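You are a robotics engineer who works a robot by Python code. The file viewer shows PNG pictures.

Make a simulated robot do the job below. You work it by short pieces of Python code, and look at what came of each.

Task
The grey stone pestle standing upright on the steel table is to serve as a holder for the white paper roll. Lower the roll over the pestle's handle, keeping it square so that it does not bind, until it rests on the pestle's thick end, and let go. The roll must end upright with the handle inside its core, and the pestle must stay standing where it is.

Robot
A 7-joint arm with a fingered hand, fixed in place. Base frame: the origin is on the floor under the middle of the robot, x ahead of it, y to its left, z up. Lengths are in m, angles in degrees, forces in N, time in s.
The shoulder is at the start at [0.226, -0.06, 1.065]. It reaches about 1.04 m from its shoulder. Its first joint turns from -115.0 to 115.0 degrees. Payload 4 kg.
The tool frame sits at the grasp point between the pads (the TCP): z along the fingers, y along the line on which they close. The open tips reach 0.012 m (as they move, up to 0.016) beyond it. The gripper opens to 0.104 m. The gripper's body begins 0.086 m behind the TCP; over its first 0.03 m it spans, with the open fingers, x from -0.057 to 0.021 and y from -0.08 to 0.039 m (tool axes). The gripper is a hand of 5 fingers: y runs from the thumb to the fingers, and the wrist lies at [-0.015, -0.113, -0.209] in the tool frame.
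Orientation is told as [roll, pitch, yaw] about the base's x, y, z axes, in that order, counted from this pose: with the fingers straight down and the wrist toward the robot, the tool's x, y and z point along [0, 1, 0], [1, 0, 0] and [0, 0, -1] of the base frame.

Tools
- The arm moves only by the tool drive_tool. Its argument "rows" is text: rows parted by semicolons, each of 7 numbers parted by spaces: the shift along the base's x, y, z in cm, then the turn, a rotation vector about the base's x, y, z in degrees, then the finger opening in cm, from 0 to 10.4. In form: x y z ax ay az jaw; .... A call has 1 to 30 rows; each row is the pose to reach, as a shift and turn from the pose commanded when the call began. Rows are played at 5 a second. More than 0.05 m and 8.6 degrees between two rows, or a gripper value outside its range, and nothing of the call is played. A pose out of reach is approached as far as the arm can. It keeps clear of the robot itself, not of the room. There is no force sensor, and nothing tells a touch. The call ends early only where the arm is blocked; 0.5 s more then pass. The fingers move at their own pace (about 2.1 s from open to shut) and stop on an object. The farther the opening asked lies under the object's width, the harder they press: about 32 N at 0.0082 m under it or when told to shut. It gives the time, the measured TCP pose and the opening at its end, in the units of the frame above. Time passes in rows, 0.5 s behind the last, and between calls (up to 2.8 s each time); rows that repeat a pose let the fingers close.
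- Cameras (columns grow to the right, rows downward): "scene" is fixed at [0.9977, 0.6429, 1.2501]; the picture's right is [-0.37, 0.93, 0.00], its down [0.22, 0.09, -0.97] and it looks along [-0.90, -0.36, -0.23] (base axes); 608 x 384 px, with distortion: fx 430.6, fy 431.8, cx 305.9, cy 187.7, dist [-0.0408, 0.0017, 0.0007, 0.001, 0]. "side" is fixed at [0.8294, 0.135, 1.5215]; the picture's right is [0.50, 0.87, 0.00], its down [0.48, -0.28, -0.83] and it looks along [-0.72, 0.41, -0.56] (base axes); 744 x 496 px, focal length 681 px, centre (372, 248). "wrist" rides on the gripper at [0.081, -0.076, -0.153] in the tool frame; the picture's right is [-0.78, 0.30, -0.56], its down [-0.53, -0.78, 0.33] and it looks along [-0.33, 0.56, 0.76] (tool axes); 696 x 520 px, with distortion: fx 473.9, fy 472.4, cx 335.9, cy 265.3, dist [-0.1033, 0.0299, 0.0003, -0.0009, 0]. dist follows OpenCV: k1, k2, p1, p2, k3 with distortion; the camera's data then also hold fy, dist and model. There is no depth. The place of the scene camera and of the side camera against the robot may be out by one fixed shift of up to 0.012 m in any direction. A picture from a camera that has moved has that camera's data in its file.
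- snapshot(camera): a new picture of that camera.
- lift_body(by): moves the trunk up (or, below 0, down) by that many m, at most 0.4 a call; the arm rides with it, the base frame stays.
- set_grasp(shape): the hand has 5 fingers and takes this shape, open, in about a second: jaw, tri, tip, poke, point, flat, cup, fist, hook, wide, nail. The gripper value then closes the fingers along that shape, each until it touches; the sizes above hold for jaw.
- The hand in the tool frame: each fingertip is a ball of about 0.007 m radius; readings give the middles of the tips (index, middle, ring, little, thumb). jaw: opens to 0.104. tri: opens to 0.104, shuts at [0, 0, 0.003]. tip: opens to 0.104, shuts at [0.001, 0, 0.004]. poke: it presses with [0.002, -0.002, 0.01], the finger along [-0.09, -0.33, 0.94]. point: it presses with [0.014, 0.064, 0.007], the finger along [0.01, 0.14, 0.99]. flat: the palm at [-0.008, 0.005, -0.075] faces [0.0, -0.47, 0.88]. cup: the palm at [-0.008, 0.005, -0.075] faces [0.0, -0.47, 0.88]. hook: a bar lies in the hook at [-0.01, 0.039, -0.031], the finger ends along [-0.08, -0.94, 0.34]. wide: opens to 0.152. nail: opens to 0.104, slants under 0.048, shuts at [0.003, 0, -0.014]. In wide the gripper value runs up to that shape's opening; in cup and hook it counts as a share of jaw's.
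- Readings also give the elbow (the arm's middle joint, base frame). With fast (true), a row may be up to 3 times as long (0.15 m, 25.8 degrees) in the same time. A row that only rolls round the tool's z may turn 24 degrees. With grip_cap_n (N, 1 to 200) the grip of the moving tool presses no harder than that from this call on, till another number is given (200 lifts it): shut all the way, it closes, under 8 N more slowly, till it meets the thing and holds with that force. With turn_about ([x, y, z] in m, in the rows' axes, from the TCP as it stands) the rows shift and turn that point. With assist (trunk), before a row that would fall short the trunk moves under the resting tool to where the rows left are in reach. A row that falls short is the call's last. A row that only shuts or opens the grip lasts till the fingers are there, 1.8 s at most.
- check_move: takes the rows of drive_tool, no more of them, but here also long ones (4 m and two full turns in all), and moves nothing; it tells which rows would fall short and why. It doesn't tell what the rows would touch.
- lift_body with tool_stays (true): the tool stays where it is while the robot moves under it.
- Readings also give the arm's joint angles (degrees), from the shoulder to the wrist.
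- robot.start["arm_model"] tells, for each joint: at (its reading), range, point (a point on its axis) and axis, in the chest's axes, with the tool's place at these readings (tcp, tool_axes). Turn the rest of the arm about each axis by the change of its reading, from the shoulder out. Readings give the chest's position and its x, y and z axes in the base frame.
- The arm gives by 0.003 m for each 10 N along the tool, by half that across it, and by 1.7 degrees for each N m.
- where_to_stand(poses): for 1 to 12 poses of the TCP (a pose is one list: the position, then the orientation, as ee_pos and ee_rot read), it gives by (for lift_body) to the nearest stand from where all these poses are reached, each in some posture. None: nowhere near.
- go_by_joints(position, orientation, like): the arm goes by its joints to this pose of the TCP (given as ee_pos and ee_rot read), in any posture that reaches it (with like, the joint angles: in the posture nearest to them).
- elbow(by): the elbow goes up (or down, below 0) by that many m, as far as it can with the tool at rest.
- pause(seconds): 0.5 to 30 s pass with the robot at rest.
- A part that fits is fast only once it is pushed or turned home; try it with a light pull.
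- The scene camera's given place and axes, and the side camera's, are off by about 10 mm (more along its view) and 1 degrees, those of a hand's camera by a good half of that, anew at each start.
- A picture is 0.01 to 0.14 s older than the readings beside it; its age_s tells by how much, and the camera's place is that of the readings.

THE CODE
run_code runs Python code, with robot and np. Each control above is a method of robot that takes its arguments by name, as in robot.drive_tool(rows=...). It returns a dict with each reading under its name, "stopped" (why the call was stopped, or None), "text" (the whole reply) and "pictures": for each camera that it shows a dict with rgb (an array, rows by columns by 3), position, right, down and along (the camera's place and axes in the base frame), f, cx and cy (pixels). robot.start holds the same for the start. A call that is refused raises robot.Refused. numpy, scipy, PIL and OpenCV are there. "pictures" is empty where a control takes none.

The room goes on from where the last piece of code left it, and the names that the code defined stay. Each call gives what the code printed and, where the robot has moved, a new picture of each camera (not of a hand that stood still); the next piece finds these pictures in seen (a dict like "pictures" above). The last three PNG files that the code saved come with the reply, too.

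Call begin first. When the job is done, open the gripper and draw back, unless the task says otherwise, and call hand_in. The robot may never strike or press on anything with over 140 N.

Request:
begin()

```text
The code runs in /workdir/runs/start0.
time_s: 0.0
ee_pos: [0.494, 0.2939, 1.262]
ee_rot: [0.2, 0.0, -0.1]
grip_width: 0.1035
shape: jaw
fingertips: [[0.0064, 0.0581, 0.0023], [-0.011, 0.0586, 0.0042], [-0.0287, 0.0583, 0.0001], [-0.0436, 0.0568, -0.0195], [-0.0001, -0.0593, 0.0018]]
joint angles: [-50.9, -6.5, 13.3, 105.3, -34.4, 67.2, 74.0]
elbow: [0.2131, -0.0622, 1.4927]
trunk travel left (down, up): [-0.6, 0.31]
chest position: [0.2268, 0.0006, 1.0646]
chest axes: [[1.0, -0.0004, -0.0006], [0.0004, 1.0, -0.0001], [0.0006, 0.0001, 1.0]]
at 0 s; pictures: scene, wrist, side
```

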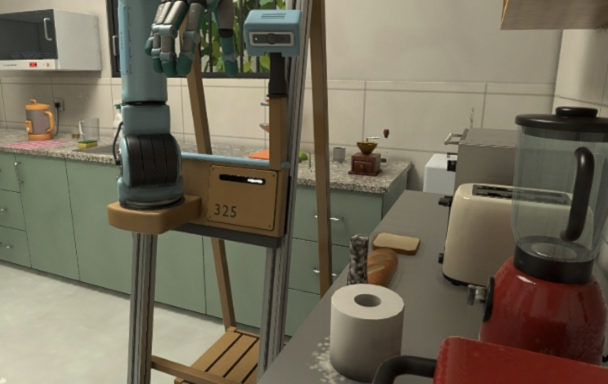

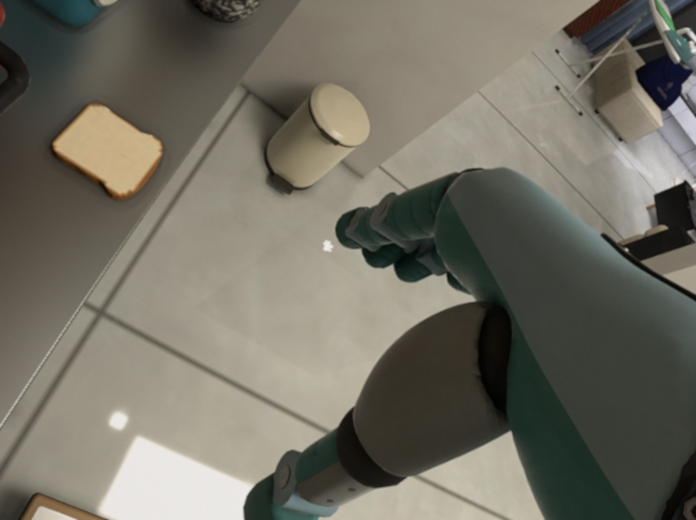

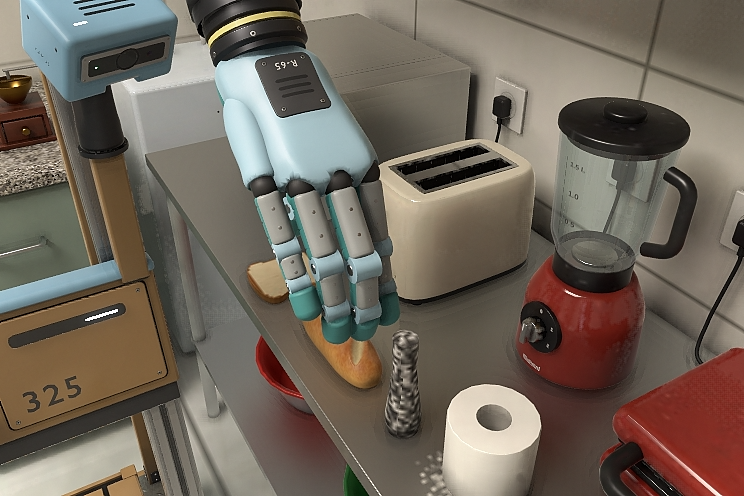

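```python
import json, os
from PIL import Image
s=robot.start
for k,v in s.items():
    if k=='pictures':
        for c,p in v.items():
            print(c,{kk:(vv if kk!='rgb' else vv.shape) for kk,vv in p.items()})
    else: print(k,v)
P=s['pictures']
Image.fromarray(P['scene']['rgb'][200:384,280:480]).resize((1000,920),Image.LANCZOS).save('a.png')
Image.fromarray(P['side']['rgb'][296:496,340:580]).resize((1200,1000),Image.LANCZOS).save('b.png')
```

```text
stopped None
text time_s: 0.0
ee_pos: [0.494, 0.2939, 1.262]
ee_rot: [0.2, 0.0, -0.1]
grip_width: 0.1035
shape: jaw
fingertips: [[0.0064, 0.0581, 0.0023], [-0.011, 0.0586, 0.0042], [-0.0287, 0.0583, 0.0001], [-0.0436, 0.0568, -0.0195], [-0.0001, -0.0593, 0.0018]]
joint angles: [-50.9, -6.5, 13.3, 105.3, -34.4, 67.2, 74.0]
elbow: [0.2131, -0.0622, 1.4927]
trunk travel left (down, up): [-0.6, 0.31]
chest position: [0.2268, 0.0006, 1.0646]
chest axes: [[1.0, -0.0004, -0.0006], [0.0004, 1.0, -0.0001], [0.0006, 0.0001, 1.0]]
time_s 0.0
ee_pos [0.494, 0.2939, 1.262]
ee_rot [0.2, 0.0, -0.1]
grip_width 0.1035
shape jaw
fingertips [[0.0064, 0.0581, 0.0023], [-0.011, 0.0586, 0.0042], [-0.0287, 0.0583, 0.0001], [-0.0436, 0.0568, -0.0195], [-0.0001, -0.0593, 0.0018]]
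joint angles [-50.9, -6.5, 13.3, 105.3, -34.4, 67.2, 74.0]
elbow [0.2131, -0.0622, 1.4927]
trunk travel left (down, up) [-0.6, 0.31]
chest position [0.2268, 0.0006, 1.0646]
chest axes [[1.0, -0.0004, -0.0006], [0.0004, 1.0, -0.0001], [0.0006, 0.0001, 1.0]]
scene {'position': array([0.9977, 0.6429, 1.2501]), 'right': array([-0.3702,  0.929 ,  0.    ]), 'down': array([ 0.2176,  0.0867, -0.9722]), 'along': array([-0.9031, -0.3599, -0.2343]), 'f': 430.6, 'cx': 305.9, 'cy': 187.7, 'fy': 431.8, 'dist': array([-0.0408,  0.0017,  0.0007,  0.001 ,  0.    ]), 'model': 'radial', 'age_s': 0.092, 'rgb': (384, 608, 3)}
wrist {'position': array([0.417 , 0.374 , 1.4148]), 'right': array([ 0.2969, -0.7757,  0.557 ]), 'down': array([-0.7768, -0.5354, -0.3316]), 'along': array([ 0.5555, -0.3342, -0.7615]), 'f': 473.9, 'cx': 335.9, 'cy': 265.3, 'fy': 472.4, 'dist': array([-0.1033,  0.0299,  0.0003, -0.0009,  0.    ]), 'model': 'radial', 'age_s': 0.1, 'rgb': (520, 696, 3)}
side {'position': array([0.8294, 0.135 , 1.5215]), 'right': array([0.4984, 0.8669, 0.    ]), 'down': array([ 0.4828, -0.2776, -0.8305]), 'along': array([-0.72 ,  0.414, -0.557]), 'f': 681.4, 'cx': 372.0, 'cy': 248.0, 'age_s': 0.115, 'rgb': (496, 744, 3)}
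arm_model {'at': [-50.89, -6.47, 13.25, 105.3, -34.36, 67.24, 74.04], 'range': [[-112.0, 112.0], [-18.0, 155.0], [-147.0, 147.0], [2.0, 147.0], [-164.0, 164.0], [-115.0, 115.0], [-172.0, 172.0]], 'point': [[-0.0006, -0.0601, -0.0995], [-0.0007, -0.0601, 0.0005], [-0.0098, -0.0713, 0.1269], [-0.0138, -0.0614, 0.4262], [0.0405, 0.0513, 0.447], [0.1519, 0.278, 0.4071], [0.194, 0.278, 0.3512]], 'axis': [[0.0006, 0.0001, -1.0], [-0.776, 0.6308, -0.0004], [-0.0717, -0.0875, 0.9936], [-0.899, 0.4372, -0.0263], [0.4357, 0.8865, -0.156], [-0.7674, 0.2753, -0.579], [0.6023, -0.0001, -0.7983]], 'slides': [False, False, False, False, False, False, False], 'tcp': [0.2655, 0.293, 0.1979], 'tool_axes': [[0.0004, 1.0, 0.0001], [1.0, -0.0004, 0.0006], [0.0006, 0.0001, -1.0]]}
at 0 s; pictures: a.png, b.png
```

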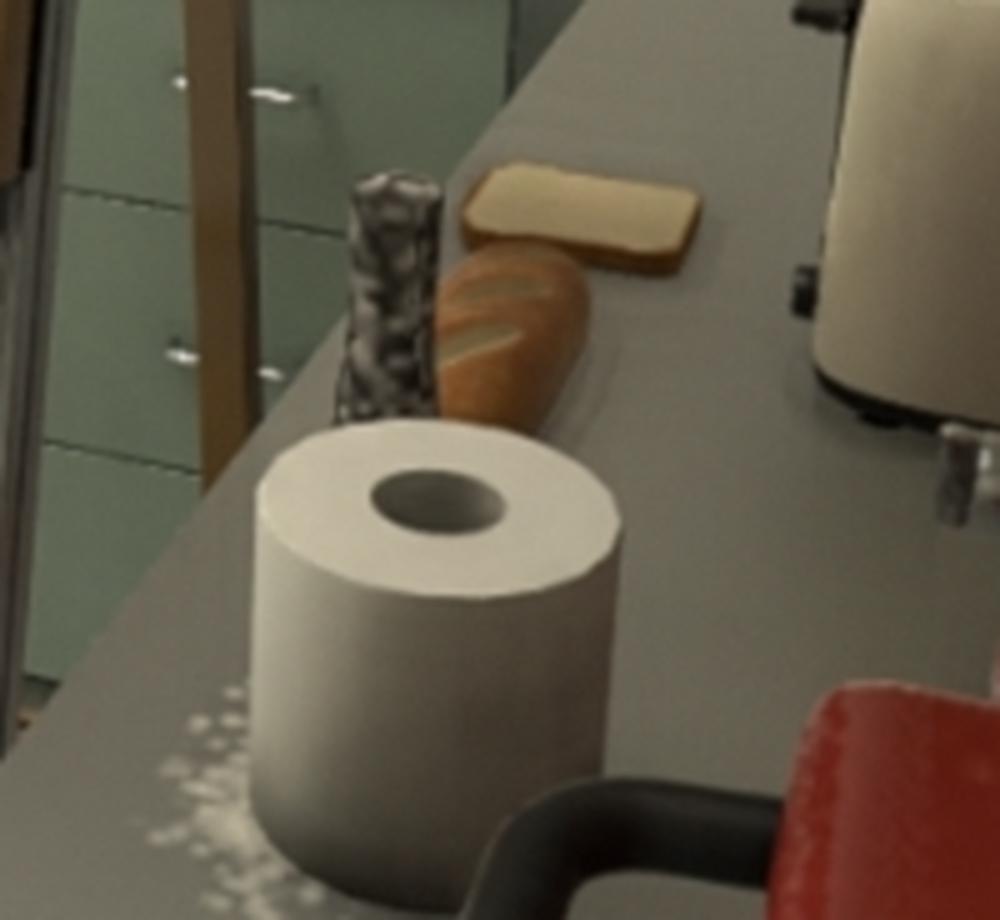

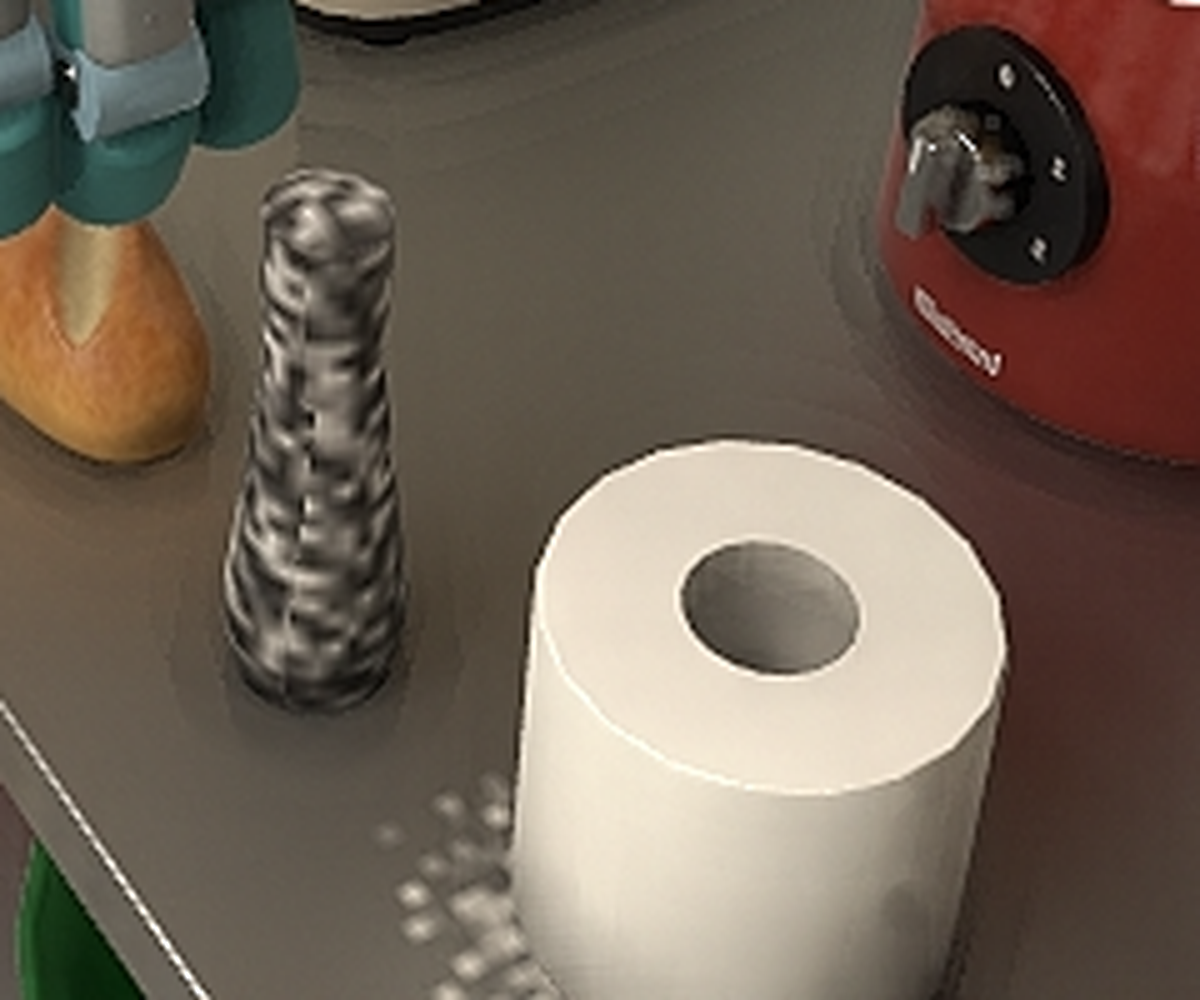

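```python
import cv2
from scipy.spatial.transform import Rotation as Rot
from scipy.optimize import least_squares
np.set_printoptions(precision=4,suppress=True)
def Kof(c):
    return np.array([[c['f'],0,c['cx']],[0,c.get('fy',c['f']),c['cy']],[0,0,1.]]), np.array(c.get('dist',np.zeros(5)),float)
def Rof(c):
    R=np.array([c['right'],c['down'],c['along']],float).T
    U,_,V=np.linalg.svd(R); return U@V
def ray(c,uv):
    K,d=Kof(c)
    n=cv2.undistortPointsIter(np.array([[uv]],float),K,d,None,None,(3,50,1e-9))[0,0]
    v=Rof(c)@np.array([n[0],n[1],1]); return np.array(c['position'],float),v/np.linalg.norm(v)
def proj(c,X):
    K,d=Kof(c); X=np.atleast_2d(X).astype(float)
    Xc=(X-c['position'])@Rof(c)
    return cv2.projectPoints(Xc,np.zeros(3),np.zeros(3),K,d)[0][:,0]
def tri(obs):
    A=np.zeros((3,3));b=np.zeros(3);rs=[]
    for c,uv in obs:
        o,v=ray(c,uv);M=np.eye(3)-np.outer(v,v);A+=M;b+=M@o;rs.append((o,M))
    X=np.linalg.solve(A,b)
    return X,[float(np.linalg.norm(M@(X-o))) for o,M in rs]
def onz(c,uv,z):
    o,v=ray(c,uv);return o+v*(z-o[2])/v[2]
P0=P
sc,sd=P['scene'],P['side']
Rt,e=tri([(sc,(367,299.8)),(sd,(493.6,417))]);print('roll top',Rt,e)
Pt,e=tri([(sc,(359,237.2)),(sd,(405.2,337.6))]);print('pestle top',Pt,e)
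for c,X,w in [(sc,Rt,(72.6,26.6)),(sd,Rt,(94,36)),(sc,Pt,(18.5,)),(sd,Pt,(26.5,))]:
    dep=(X-c['position'])@c['along'];print(dep,np.array(w)*dep/c['f'])
for z in np.arange(0.86,1.0,0.01):
    print(round(z,3),proj(sc,[Rt[0]+0.05*.96,Rt[1]+0.05*.25,z]),proj(sd,[Pt[0],Pt[1],z]))
```

```text
roll top [0.4415 0.5143 0.9462] [0.0025061009508301592, 0.0025061009508302694]
pestle top [0.3266 0.4697 0.9958] [0.003497061108429292, 0.0034970611084291325]
0.6197615277766311 [0.1045 0.0383]
0.7567401373223646 [0.1044 0.04  ]
0.7279419477820646 [0.0313]
0.7933467699676212 [0.0309]
0.86 [[363.9503 374.9091]] [[403.0187 415.5913]]
0.87 [[364.2034 368.6727]] [[403.2188 410.1179]]
0.88 [[364.4579 362.3775]] [[403.4216 404.5733]]
0.89 [[364.7138 356.023 ]] [[403.6269 398.9563]]
0.9 [[364.9711 349.6086]] [[403.835  393.2654]]
0.91 [[365.2299 343.1339]] [[404.0458 387.4992]]
0.92 [[365.49   336.5985]] [[404.2595 381.656 ]]
0.93 [[365.7515 330.0017]] [[404.476  375.7345]]
0.94 [[366.0144 323.3433]] [[404.6954 369.7329]]
0.95 [[366.2787 316.6226]] [[404.9179 363.6497]]
0.96 [[366.5443 309.8392]] [[405.1433 357.4832]]
0.97 [[366.8113 302.9928]] [[405.3719 351.2316]]
0.98 [[367.0796 296.0827]] [[405.6036 344.8932]]
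0.99 [[367.3493 289.1086]] [[405.8386 338.4662]]
1.0 [[367.6202 282.0701]] [[406.0769 331.9486]]
at 0 s; pictures: none, as the robot has not moved
```

```python
for n,a,b in [('blender knob',(578,110),(625,108)),('blender dial',(472,293),(528,330)),('sandwich handle corner',(388,366),(610,466)),('sandwich corner',(450,340),(618,412)),('head cam',(272,39),(128,59))]:
    print(n,*tri([(sc,a),(sd,b)]))
for uv in [(146,155),(250,310),(380,494)]: print('edge',onz(sd,uv,0.845))
for uv in [(405,190),(330,292),(260,380)]: print('edge sc',onz(sc,uv,0.845))
R0=np.array([[0,1,0],[1,0,0],[0,0,-1.]]).T
def Rtool(rpy): return Rot.from_euler('xyz',rpy,degrees=True).as_matrix()@R0
for yaw in [0,30,45,60,75,90,120]:
    try:
        r=robot.where_to_stand(poses=[[0.4415,0.514,0.92,0,0,yaw],[0.4415,0.514,1.12,0,0,yaw],[0.327,0.47,1.12,0,0,yaw],[0.327,0.47,0.95,0,0,yaw]])
        print(yaw,r['text'])
    except Exception as ex: print(yaw,ex)
```

```text
blender knob [0.3244 0.7677 1.216 ] [0.00246290804860032, 0.0024629080486004004]
blender dial [0.3364 0.6565 0.9331] [0.0023263291624350756, 0.002326329162435076]
sandwich handle corner [0.5572 0.574  0.9382] [0.006124835358457034, 0.006124835358457071]
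sandwich corner [0.5088 0.6342 0.9507] [0.0011379085237143284, 0.0011379085237144039]
head cam [0.201  0.2489 1.3297] [0.007945758056475192, 0.007945758056475176]
edge [-0.6212  0.3856  0.845 ]
edge [0.0109 0.3847 0.845 ]
edge [0.4032 0.3908 0.845 ]
edge sc [-0.6728  0.397   0.845 ]
edge sc [0.2461 0.3954 0.845 ]
edge sc [0.5353 0.3886 0.845 ]
0 by: 0.0
30 by: 0.0
45 by: 0.0
60 by: 0.0
75 by: 0.0
90 by: 0.0
120 by: 0.0
at 0 s; pictures: scene, wrist, side
```

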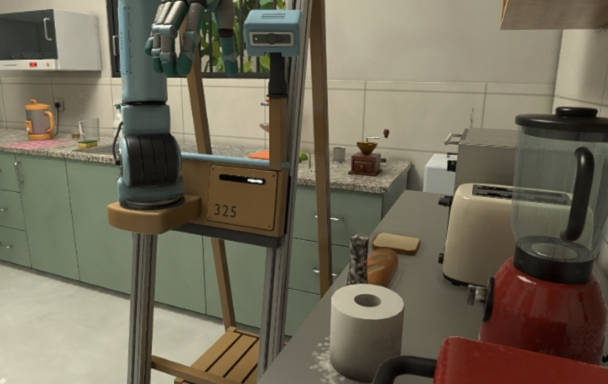

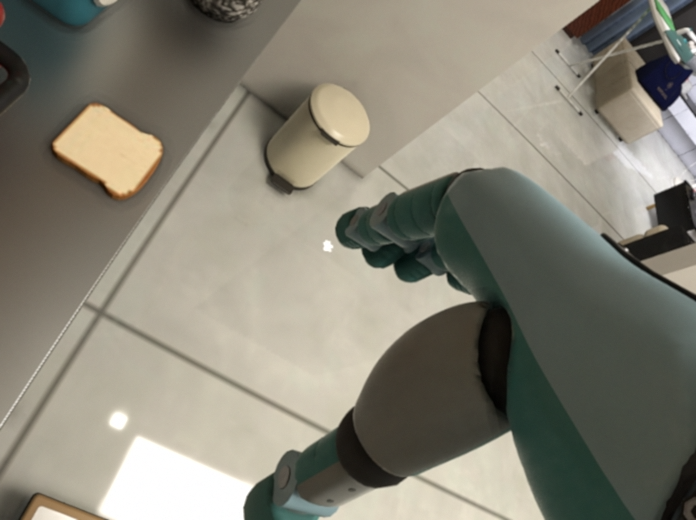

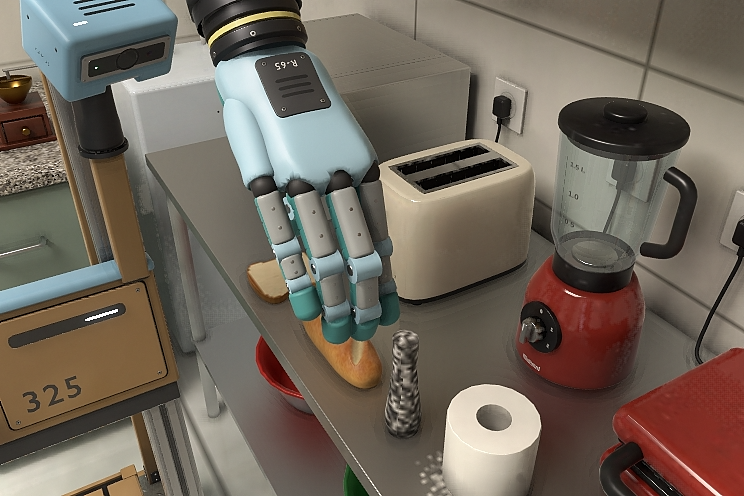

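```python
state={'pos':np.array(s['ee_pos'],float),'R':Rtool([0,0,0]),'jaw':10.4,'last':s}
log=[]
def rows_to(pos,R,jaw=None,step=0.03,astep=6.,hold=0):
    p0,Rc=state['pos'],state['R']
    jaw=state['jaw'] if jaw is None else jaw
    d=np.array(pos,float)-p0; rv=Rot.from_matrix(R@Rc.T).as_rotvec(degrees=True)
    n=max(1,int(np.ceil(max(np.linalg.norm(d)/step,np.linalg.norm(rv)/astep))))
    rows=[list(d*100*i/n)+list(rv*i/n)+[jaw] for i in range(1,n+1)]
    rows+= [rows[-1]]*hold
    return '; '.join(' '.join('%.3f'%x for x in r) for r in rows),jaw
def brief(r):
    print({k:r[k] for k in ['stopped','time_s','ee_pos','ee_rot','grip_width','joint angles','elbow','chest position'] if k in r})
def move(pos,R=None,jaw=None,step=0.03,astep=6.,hold=0,**kw):
    R=state['R'] if R is None else R
    rows,jaw=rows_to(pos,R,jaw,step,astep,hold)
    r=robot.drive_tool(rows=rows,**kw)
    state.update(pos=np.array(pos,float),R=R,jaw=jaw,last=r); brief(r)
    return r
rows,_=rows_to([0.45,0.45,1.2],Rtool([0,0,90]))
print(robot.check_move(rows=rows)['text'])
```

```text
every row is in reach
fingertips at the last pose, as now bent (base frame): [[0.442, 0.507, 1.197], [0.459, 0.508, 1.196], [0.476, 0.508, 1.2], [0.491, 0.506, 1.219], [0.448, 0.39, 1.198]]
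at 0 s; pictures: scene, wrist, side
```

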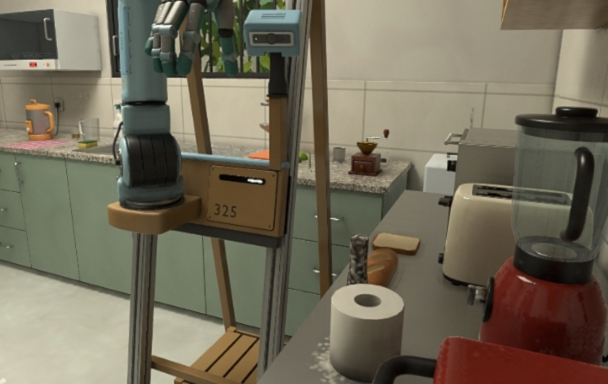

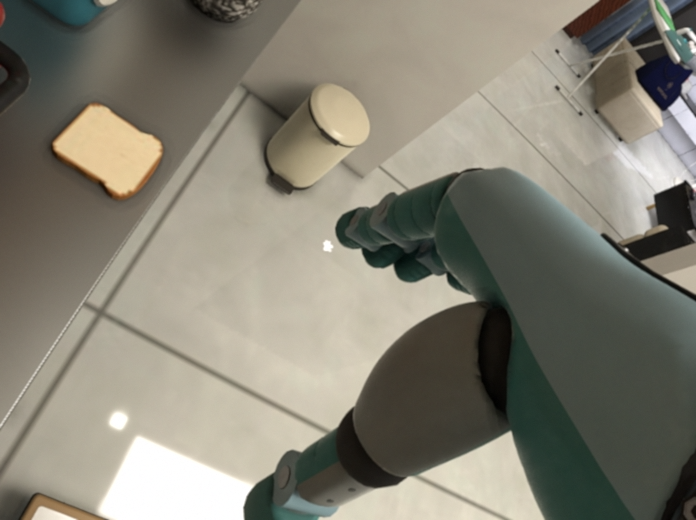

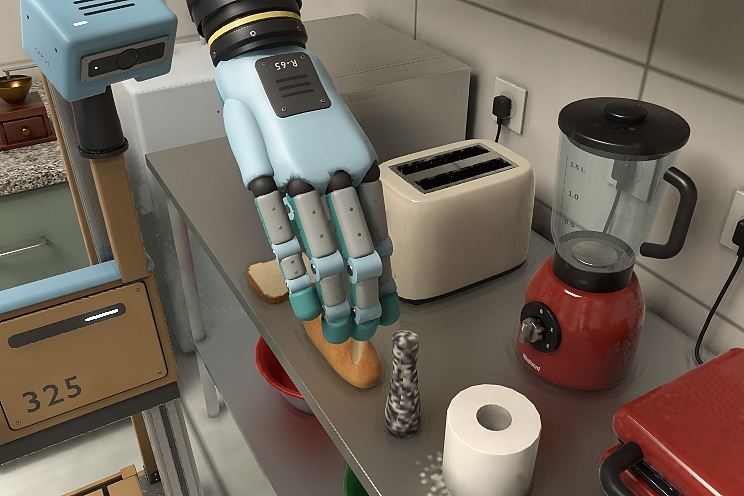

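```python
r=move([0.45,0.42,1.16],Rtool([0,0,90]))
r=robot.set_grasp(shape='wide'); print(r['text']); state['jaw']=15.2; state['last']=r
def snap(cams=('scene','side','wrist')):
    out={}
    for c in cams:
        r=robot.snapshot(camera=c); out[c]=r['pictures'][c]
    l=state['last']
    out['pos']=np.array(r.get('ee_pos',l['ee_pos']));out['rot']=np.array(r.get('ee_rot',l['ee_rot']))
    out['cmd']=(state['pos'].copy(),state['R'].copy())
    log.append(out); return out
o=snap(); print(o['pos'],o['rot'])
```

```text
{'stopped': None, 'time_s': 4.4, 'ee_pos': [0.4491, 0.4196, 1.1593], 'ee_rot': [0.2, -0.3, 89.9], 'grip_width': 0.1035, 'joint angles': [-56.2, 4.8, 0.8, 109.1, 32.2, 38.2, -53.6], 'elbow': [0.266, 0.0033, 1.4849], 'chest position': [0.2269, 0.0008, 1.0646]}
time_s: 5.3
ee_pos: [0.449, 0.4196, 1.1593]
ee_rot: [0.2, -0.3, 89.9]
grip_width: 0.1492
shape: wide
fingertips: [[0.0062, 0.0811, -0.0132], [-0.0111, 0.0817, -0.0118], [-0.0284, 0.0813, -0.0155], [-0.0453, 0.0749, -0.0333], [-0.0014, -0.0835, -0.0147]]
joint angles: [-56.2, 4.8, 0.8, 109.2, 32.2, 38.2, -53.6]
elbow: [0.2681, 0.0008, 1.4836]
trunk travel left (down, up): [-0.6, 0.31]
chest position: [0.2269, 0.0008, 1.0646]
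chest axes: [[1.0, 0.0, -0.0007], [0.0, 1.0, -0.0003], [0.0007, 0.0003, 1.0]]
[0.449  0.4196 1.1593] [ 0.2 -0.3 89.9]
at 5 s; pictures: scene, wrist, side
```

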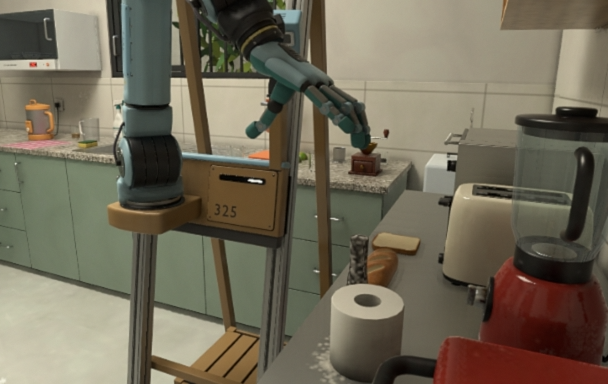

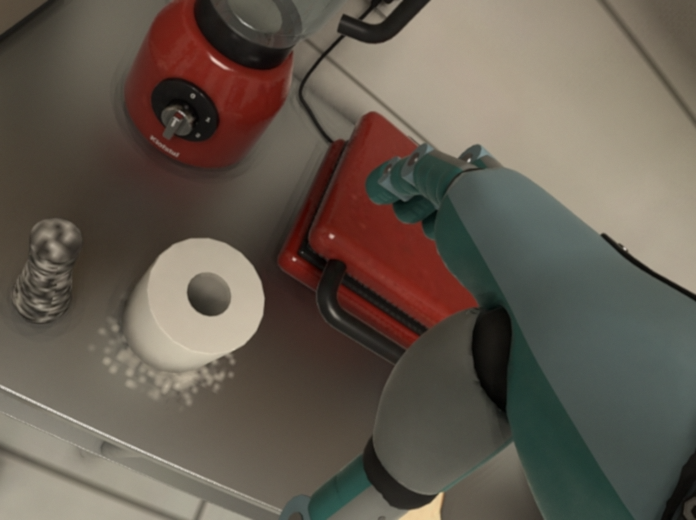

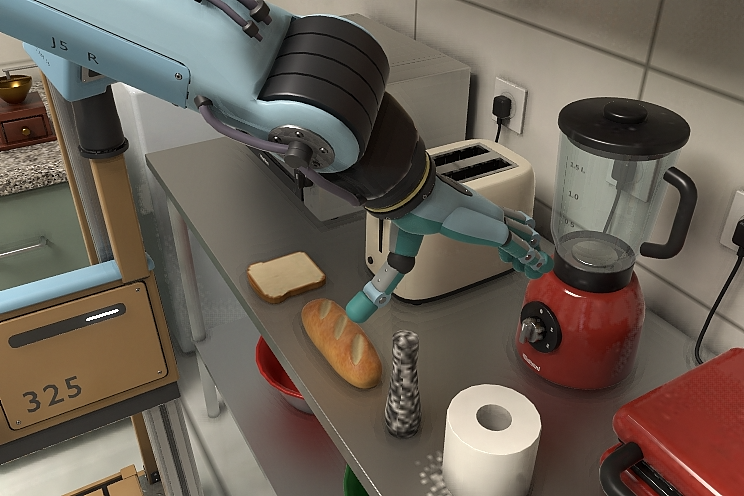

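```python
views=[([0.37,0.42,1.10],90),([0.36,0.49,1.10],90),([0.38,0.50,1.12],50),([0.42,0.42,1.10],125),([0.43,0.47,1.07],90)]
for p,y in views:
    move(p,Rtool([0,0,y]),hold=2); snap()
ims=[l['wrist']['rgb'] for l in log]
Image.fromarray(np.vstack([np.hstack(ims[0:2]),np.hstack(ims[2:4]),np.hstack(ims[4:6])])).save('a.png')
```

```text
{'stopped': None, 'time_s': 6.9, 'ee_pos': [0.3713, 0.4175, 1.1013], 'ee_rot': [0.1, -0.3, 89.9], 'grip_width': 0.152, 'joint angles': [-60.7, 3.0, 5.9, 120.9, 33.8, 25.1, -50.3], 'elbow': [0.2513, -0.0012, 1.4862], 'chest position': [0.2268, 0.0008, 1.0646]}
{'stopped': None, 'time_s': 8.1, 'ee_pos': [0.3586, 0.489, 1.0981], 'ee_rot': [0.2, -0.1, 89.9], 'grip_width': 0.152, 'joint angles': [-65.6, 10.9, 6.4, 111.2, 24.6, 24.4, -37.8], 'elbow': [0.2721, 0.0482, 1.4752], 'chest position': [0.2268, 0.0009, 1.0646]}
{'stopped': None, 'time_s': 10.0, 'ee_pos': [0.3783, 0.4989, 1.1211], 'ee_rot': [0.1, 0.1, 50.0], 'grip_width': 0.152, 'joint angles': [-97.1, 11.7, -21.0, 107.2, -24.0, 30.7, 45.1], 'elbow': [0.2248, 0.0655, 1.4728], 'chest position': [0.2268, 0.001, 1.0644]}
{'stopped': None, 'time_s': 13.4, 'ee_pos': [0.419, 0.4191, 1.1015], 'ee_rot': [0.2, -0.2, 125.0], 'grip_width': 0.152, 'joint angles': [-46.4, 13.2, 10.7, 107.8, 41.8, 52.4, -92.7], 'elbow': [0.3131, 0.0439, 1.4714], 'chest position': [0.2269, 0.0009, 1.0644]}
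{'stopped': None, 'time_s': 15.2, 'ee_pos': [0.4296, 0.4693, 1.0716], 'ee_rot': [0.2, 0.2, 90.0], 'grip_width': 0.152, 'joint angles': [-57.6, 14.0, 5.6, 111.5, 36.2, 25.6, -56.3], 'elbow': [0.2995, 0.0584, 1.4667], 'chest position': [0.2269, 0.001, 1.0644]}
at 15 s; pictures: scene, wrist, side, a.png
```

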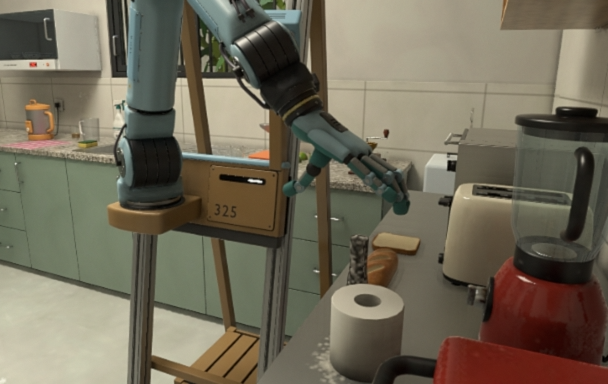

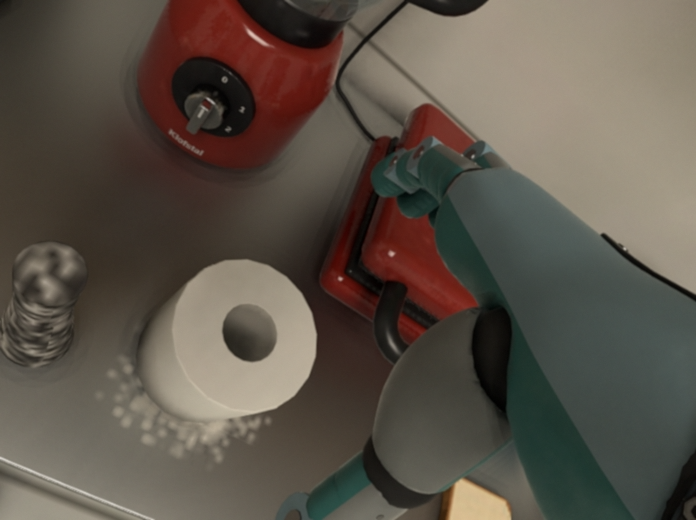

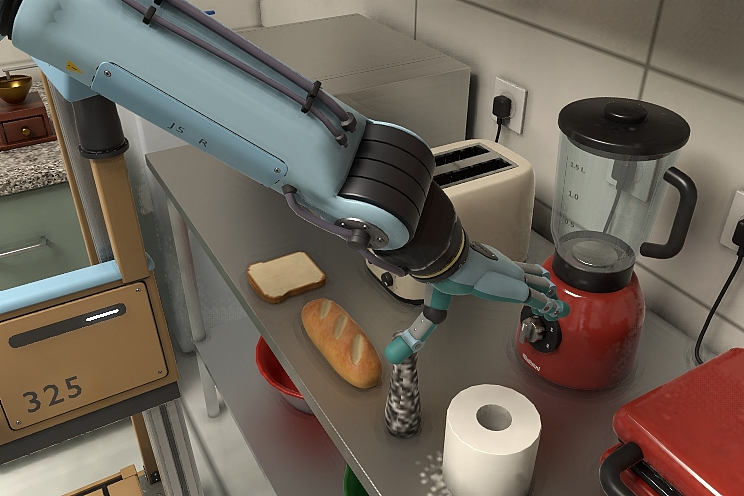

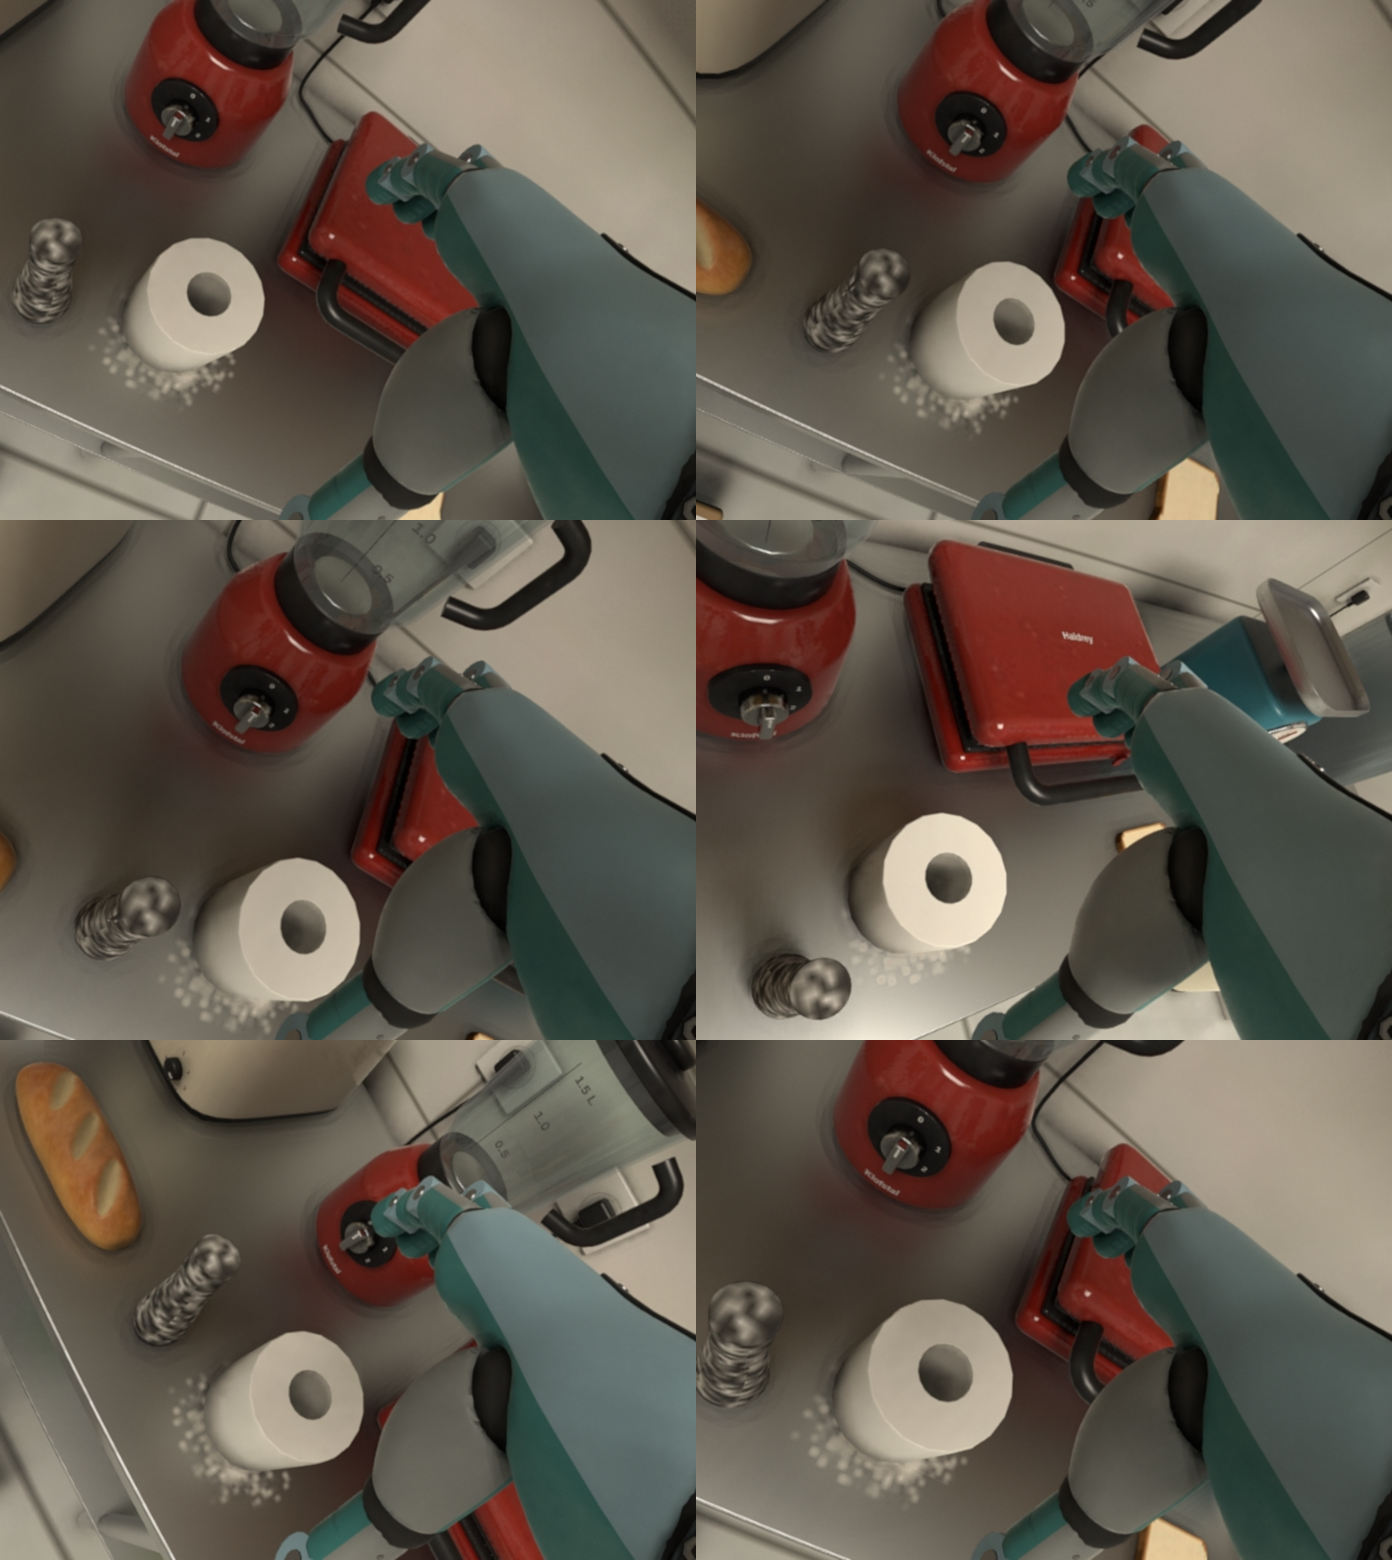

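```python
from scipy.ndimage import map_coordinates, gaussian_filter
def gray(c): return c['rgb'].astype(float).mean(2)
def edge_along(g,p,n,L=5,sign=0,sig=0.7):
    t=np.arange(-L,L+.01,0.1); tt=np.array([-n[1],n[0]])
    pr=np.mean([map_coordinates(g,[p[1]+t*n[1]+k*tt[1],p[0]+t*n[0]+k*tt[0]],order=1,mode='nearest') for k in(-.7,0,.7)],0)
    d=np.gradient(gaussian_filter(pr,sig*10))*10
    dd=np.abs(d) if sign==0 else sign*d
    i=np.argmax(dd); return p+t[i]*n, dd[i]
def hole_edge(c,uv,rmax=40):
    g=gray(c)
    m=(g<g[int(uv[1])-rmax:int(uv[1])+rmax,int(uv[0])-rmax:int(uv[0])+rmax].max()*0.80).astype(np.uint8)
    n,lab=cv2.connectedComponents(m,connectivity=4); mm=(lab==lab[int(uv[1]),int(uv[0])]).astype(np.uint8)
    cs,_=cv2.findContours(mm,cv2.RETR_EXTERNAL,cv2.CHAIN_APPROX_NONE)
    (x,y),(a,b),th=cv2.fitEllipse(cs[0]); th=np.radians(th); Rm=np.array([[np.cos(th),-np.sin(th)],[np.sin(th),np.cos(th)]])
    out=[]
    for t in np.linspace(0,2*np.pi,48,endpoint=False):
        p=np.array([x,y])+Rm@np.array([a/2*np.cos(t),b/2*np.sin(t)]); nn=Rm@np.array([b*np.cos(t),a*np.sin(t)]); nn/=np.linalg.norm(nn)
        out.append(edge_along(g,p,nn,3,1)[0])
    return np.array(out),(x,y,a,b)
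seeds=[(209,294),(318,321),(303,407),(253,358),(310,355),(249,333)]
HE=[]
for l,uv in zip(log,seeds):
    e,el=hole_edge(l['wrist'],uv,30);HE.append(e);print(np.round(el,1))
print(tri([(l['wrist'],e.mean(0)) for l,e in zip(log,HE)]))
pseeds=[(55,241),(188,273),(150,385),(125,468),(217,217),(49,273)]
print(tri([(l['wrist'],e) for l,e in zip(log,pseeds)]))
tiles=[]
for l,uv in zip(log,pseeds):
    im=np.pad(l['wrist']['rgb'],((100,100),(100,100),(0,0)))[uv[1]+100-45:uv[1]+100+105,uv[0]+100-90:uv[0]+100+50]
    tiles.append(np.array(Image.fromarray(im).resize((560,600),Image.BICUBIC)))
Image.fromarray(np.vstack([np.hstack(tiles[:3]),np.hstack(tiles[3:])])).save('a.png')
```

```text
[208.3 294.   41.4  46.4]
[317.3 321.3  38.8  48.2]
[302.6 406.8  45.4  54.1]
[252.  357.9  46.   51. ]
[309.6 354.6  41.5  50.4]
[248.9 332.5  53.   59.3]
(array([0.4334, 0.5193, 0.9314]), [0.002551548478028422, 0.0010485273514363534, 0.0004326376753613428, 0.0020001131872882582, 0.002366717714479217, 0.00042329206668791195])
(array([0.3175, 0.4714, 0.983 ]), [0.0016976301760989545, 0.0009762373204601617, 0.000639717702807016, 0.002143271581059888, 0.0021100915349238705, 0.0009482953237412247])
at 15 s; pictures: a.png
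```

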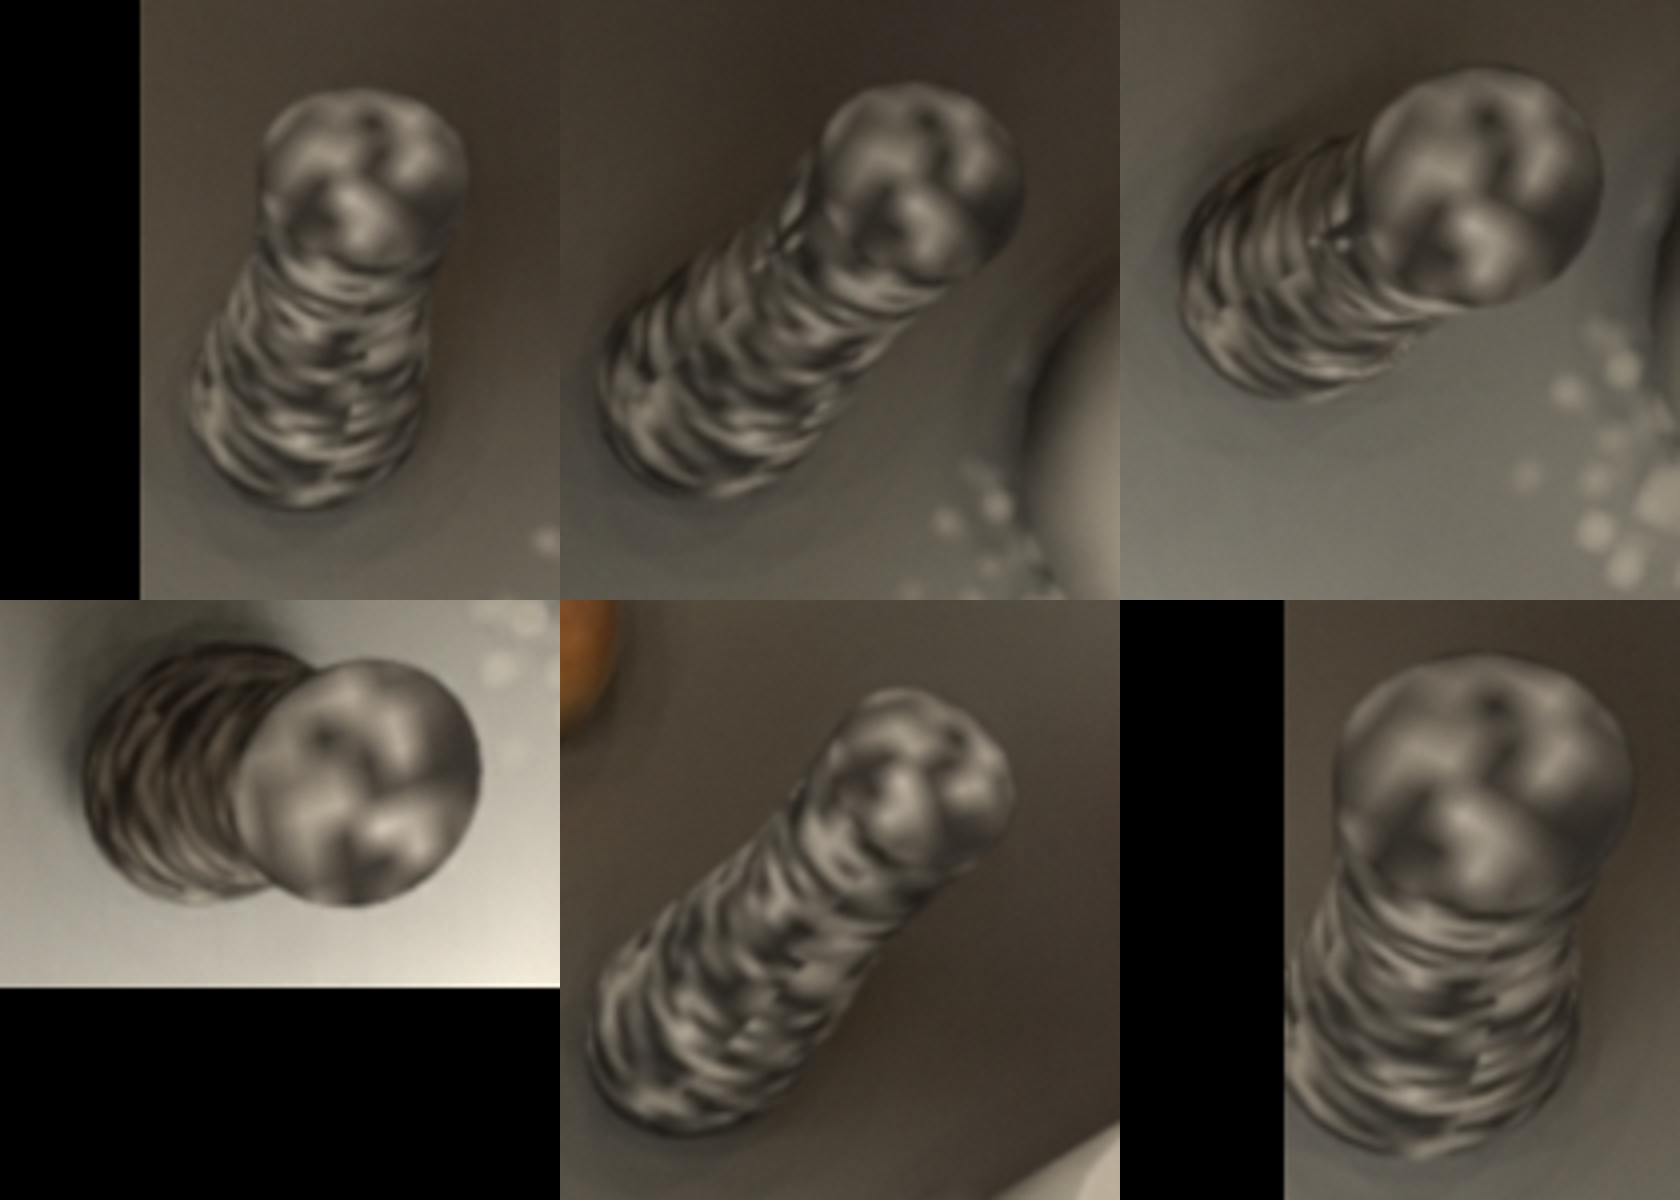

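```python
# hand mask
hm=np.ones((520,696),np.uint8)*255
cv2.fillPoly(hm,[np.array([[355,190],[380,140],[430,125],[510,135],[696,270],[696,520],[265,520],[275,490],[355,440],[365,380],[430,310],[440,280],[420,235],[380,220]])],0)
sift=cv2.SIFT_create(contrastThreshold=0.01)
F=[]
for l in log:
    g=cv2.resize(cv2.cvtColor(l['wrist']['rgb'],cv2.COLOR_RGB2GRAY),None,fx=1,fy=1)
    k,d=sift.detectAndCompute(g,hm);F.append((np.array([x.pt for x in k])-0.25,d,np.array([x.size for x in k])))
bf=cv2.BFMatcher()
M=[]
for i in range(6):
    for j in range(i+1,6):
        n=0
        for a,b in bf.knnMatch(F[i][1],F[j][1],k=2):
            if a.distance<0.7*b.distance and F[i][2][a.queryIdx]<9:
                u,v=F[i][0][a.queryIdx],F[j][0][a.trainIdx]
                X,e=tri([(log[i]['wrist'],u),(log[j]['wrist'],v)])
                if e[0]<0.005 and 0.7<X[2]<1.3: M.append((i,j,u,v));n+=1
        print(i,j,n,end=' | ')
# knob outline (4x tile coordinates, by hand)
KO=[[(262,150),(283,112),(320,94),(360,87),(405,94),(440,116),(463,150),(468,185),(460,225),(258,190)],
    [(824,135),(850,101),(880,87),(915,82),(960,93),(1000,121),(1021,160),(1024,190),(1012,235),(985,265)],
    [(1370,140),(1397,100),(1440,73),(1485,65),(1535,78),(1578,113),(1600,155),(1603,190),(1585,245),(1545,286),(1490,307)],
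    [(325,666),(370,658),(420,670),(460,703),(481,760),(475,820),(445,870),(400,898),(350,907),(300,895),(262,865),(235,800)],
    [(835,728),(862,698),(900,687),(945,695),(985,725),(1008,760),(1014,795),(1003,835)],
    [(1336,750),(1355,708),(1410,670),(1480,653),(1555,667),(1605,705),(1632,765),(1626,825),(1334,800)]]
KE=[]
for i,(pts,uv) in enumerate(zip(KO,pseeds)):
    pts=np.array(pts,float)-[560*(i%3),600*(i//3)]
    KE.append((pts+.5)/4-.5+[uv[0]-90,uv[1]-45])
def norm_pts(c,uv):
    K,d=Kof(c);n=cv2.undistortPointsIter(np.array(uv,float).reshape(-1,1,2),K,d,None,None,(3,50,1e-9))[:,0]
    v=np.c_[n,np.ones(len(n))];return v/np.linalg.norm(v,axis=1,keepdims=True)
W=[l['wrist'] for l in log[:6]]
HN=[norm_pts(w,e) for w,e in zip(W,HE)];KN=[norm_pts(w,e) for w,e in zip(W,KE)]
MI=np.array([m[0] for m in M]);MJ=np.array([m[1] for m in M]);MU=norm_pts(W[0],[m[2] for m in M]);MV=norm_pts(W[0],[m[3] for m in M])
def cams(x):
    O=[];Rs=[]
    for i,w in enumerate(W):
        R=Rof(w);n=x[15+6*i:21+6*i]
        O.append(w['position']+R@x[0:3]+n[:3]);Rs.append(Rot.from_rotvec(n[3:]).as_matrix()@R@Rot.from_rotvec(x[3:6]).as_matrix())
    return np.array(O),np.array(Rs)
def res(x):
    O,Rs=cams(x);out=[]
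    C=x[6:9];rc=x[9];Kc=x[10:13];ka,kb=x[13:15]
    for i in range(6):
        v=HN[i]@Rs[i].T;p=O[i]+v*((C[2]-O[i,2])/v[:,2])[:,None]
        out.append((np.linalg.norm(p[:,:2]-C[:2],axis=1)-rc)/0.0004)
        v=KN[i]@Rs[i].T/[ka,ka,kb];v/=np.linalg.norm(v,axis=1,keepdims=True);o=(O[i]-Kc)/[ka,ka,kb]
        out.append((np.linalg.norm(np.cross(o,v),axis=1)-1)*ka/0.0004)
    a=np.einsum('nij,nj->ni',Rs[MI],MU);b=np.einsum('nij,nj->ni',Rs[MJ],MV);t=O[MJ]-O[MI]
    n1=np.cross(t,a);n1/=np.linalg.norm(n1,axis=1,keepdims=True)
    e=(n1*b).sum(1)*474/0.6; out.append(np.sign(e)*np.sqrt(2*np.log1p(e*e/2)))
    out+= [x[0:3]/0.005,x[3:6]/np.radians(.6),(x[15:].reshape(6,6)/([.0004]*3+[np.radians(.1)]*3)).ravel(),[(kb-0.009)/0.004]]
    return np.concatenate(out)
x0=np.r_[np.zeros(6),.4334,.5193,.9314,.019,.3175,.4714,.98,.015,.009,np.zeros(36)]
sol=least_squares(res,x0,x_scale=1e-3);x=sol.x;sig=np.sqrt(np.diag(np.linalg.inv(sol.jac.T@sol.jac)))
print('\ncost',2*sol.cost,len(sol.fun));print('he',x[:3],np.degrees(x[3:6]),sig[:3],np.degrees(sig[3:6]));print('roll',x[6:10],sig[6:10]);print('knob',x[10:15],sig[10:15]);print(x[15:].reshape(6,6)*([1000]*3+[57.3]*3))
XB=x.copy()
```

```text
0 1 111 | 0 2 67 | 0 3 11 | 0 4 98 | 0 5 166 | 1 2 96 | 1 3 18 | 1 4 76 | 1 5 123 | 2 3 39 | 2 4 22 | 2 5 83 | 3 4 4 | 3 5 22 | 4 5 63 | 
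cost 903.197743190777 1390
he [0.0026 0.0014 0.0002] [-0.0287  0.6176 -0.2282] [0.0029 0.0018 0.0039] [0.1549 0.1373 0.1942]
roll [0.437  0.5171 0.9428 0.0195] [0.0007 0.0008 0.0051 0.0001]
knob [0.3234 0.4702 0.9911 0.0158 0.008 ] [0.0008 0.0009 0.0051 0.0001 0.0021]
[[-0.303  -0.5042  0.3327 -0.0502 -0.0418 -0.0495]
 [ 0.3259 -0.2389 -0.1694  0.0151 -0.0227 -0.0669]
 [ 0.3126 -0.4429  1.1248 -0.117  -0.0904 -0.053 ]
 [ 0.0084  0.34   -0.4861  0.1155  0.0426  0.0507]
 [-0.2263  0.3471 -0.3805  0.0556  0.0806  0.0532]
 [-0.1178  0.4989 -0.4217  0.0055 -0.0024  0.0641]]
at 15 s; pictures: none, as the robot has not moved
```

```python
def wcal(w,x=None):
    x=XB if x is None else x
    R=Rof(w);c=dict(w);c['position']=w['position']+R@x[:3];R=R@Rot.from_rotvec(x[3:6]).as_matrix()
    c['right'],c['down'],c['along']=R.T;return c
ROLL=XB[6:9].copy();KNOB=XB[10:13].copy()
r=move([0.433,0.517,1.03],Rtool([0,0,90]),jaw=10.2,hold=5);print(r['fingertips'])
o=snap()
Image.fromarray(o['scene']['rgb'][130:384,250:480]).resize((920,1016),Image.BICUBIC).save('a.png')
Image.fromarray(o['side']['rgb'][236:496,380:620]).resize((960,1040),Image.BICUBIC).save('b.png')
```

```text
{'stopped': None, 'time_s': 17.3, 'ee_pos': [0.4315, 0.5159, 1.0286], 'ee_rot': [0.2, 0.2, 90.1], 'grip_width': 0.0982, 'joint angles': [-58.9, 21.8, 7.0, 107.0, 36.4, 21.3, -56.1], 'elbow': [0.3218, 0.1084, 1.446], 'chest position': [0.2269, 0.0011, 1.0644]}
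[[0.0062, 0.0578, 0.0034], [-0.0109, 0.0583, 0.0036], [-0.0273, 0.0588, -0.0003], [-0.0429, 0.0569, -0.0192], [-0.0004, -0.0595, 0.002]]
at 17 s; pictures: scene, wrist, side, a.png, b.png
```

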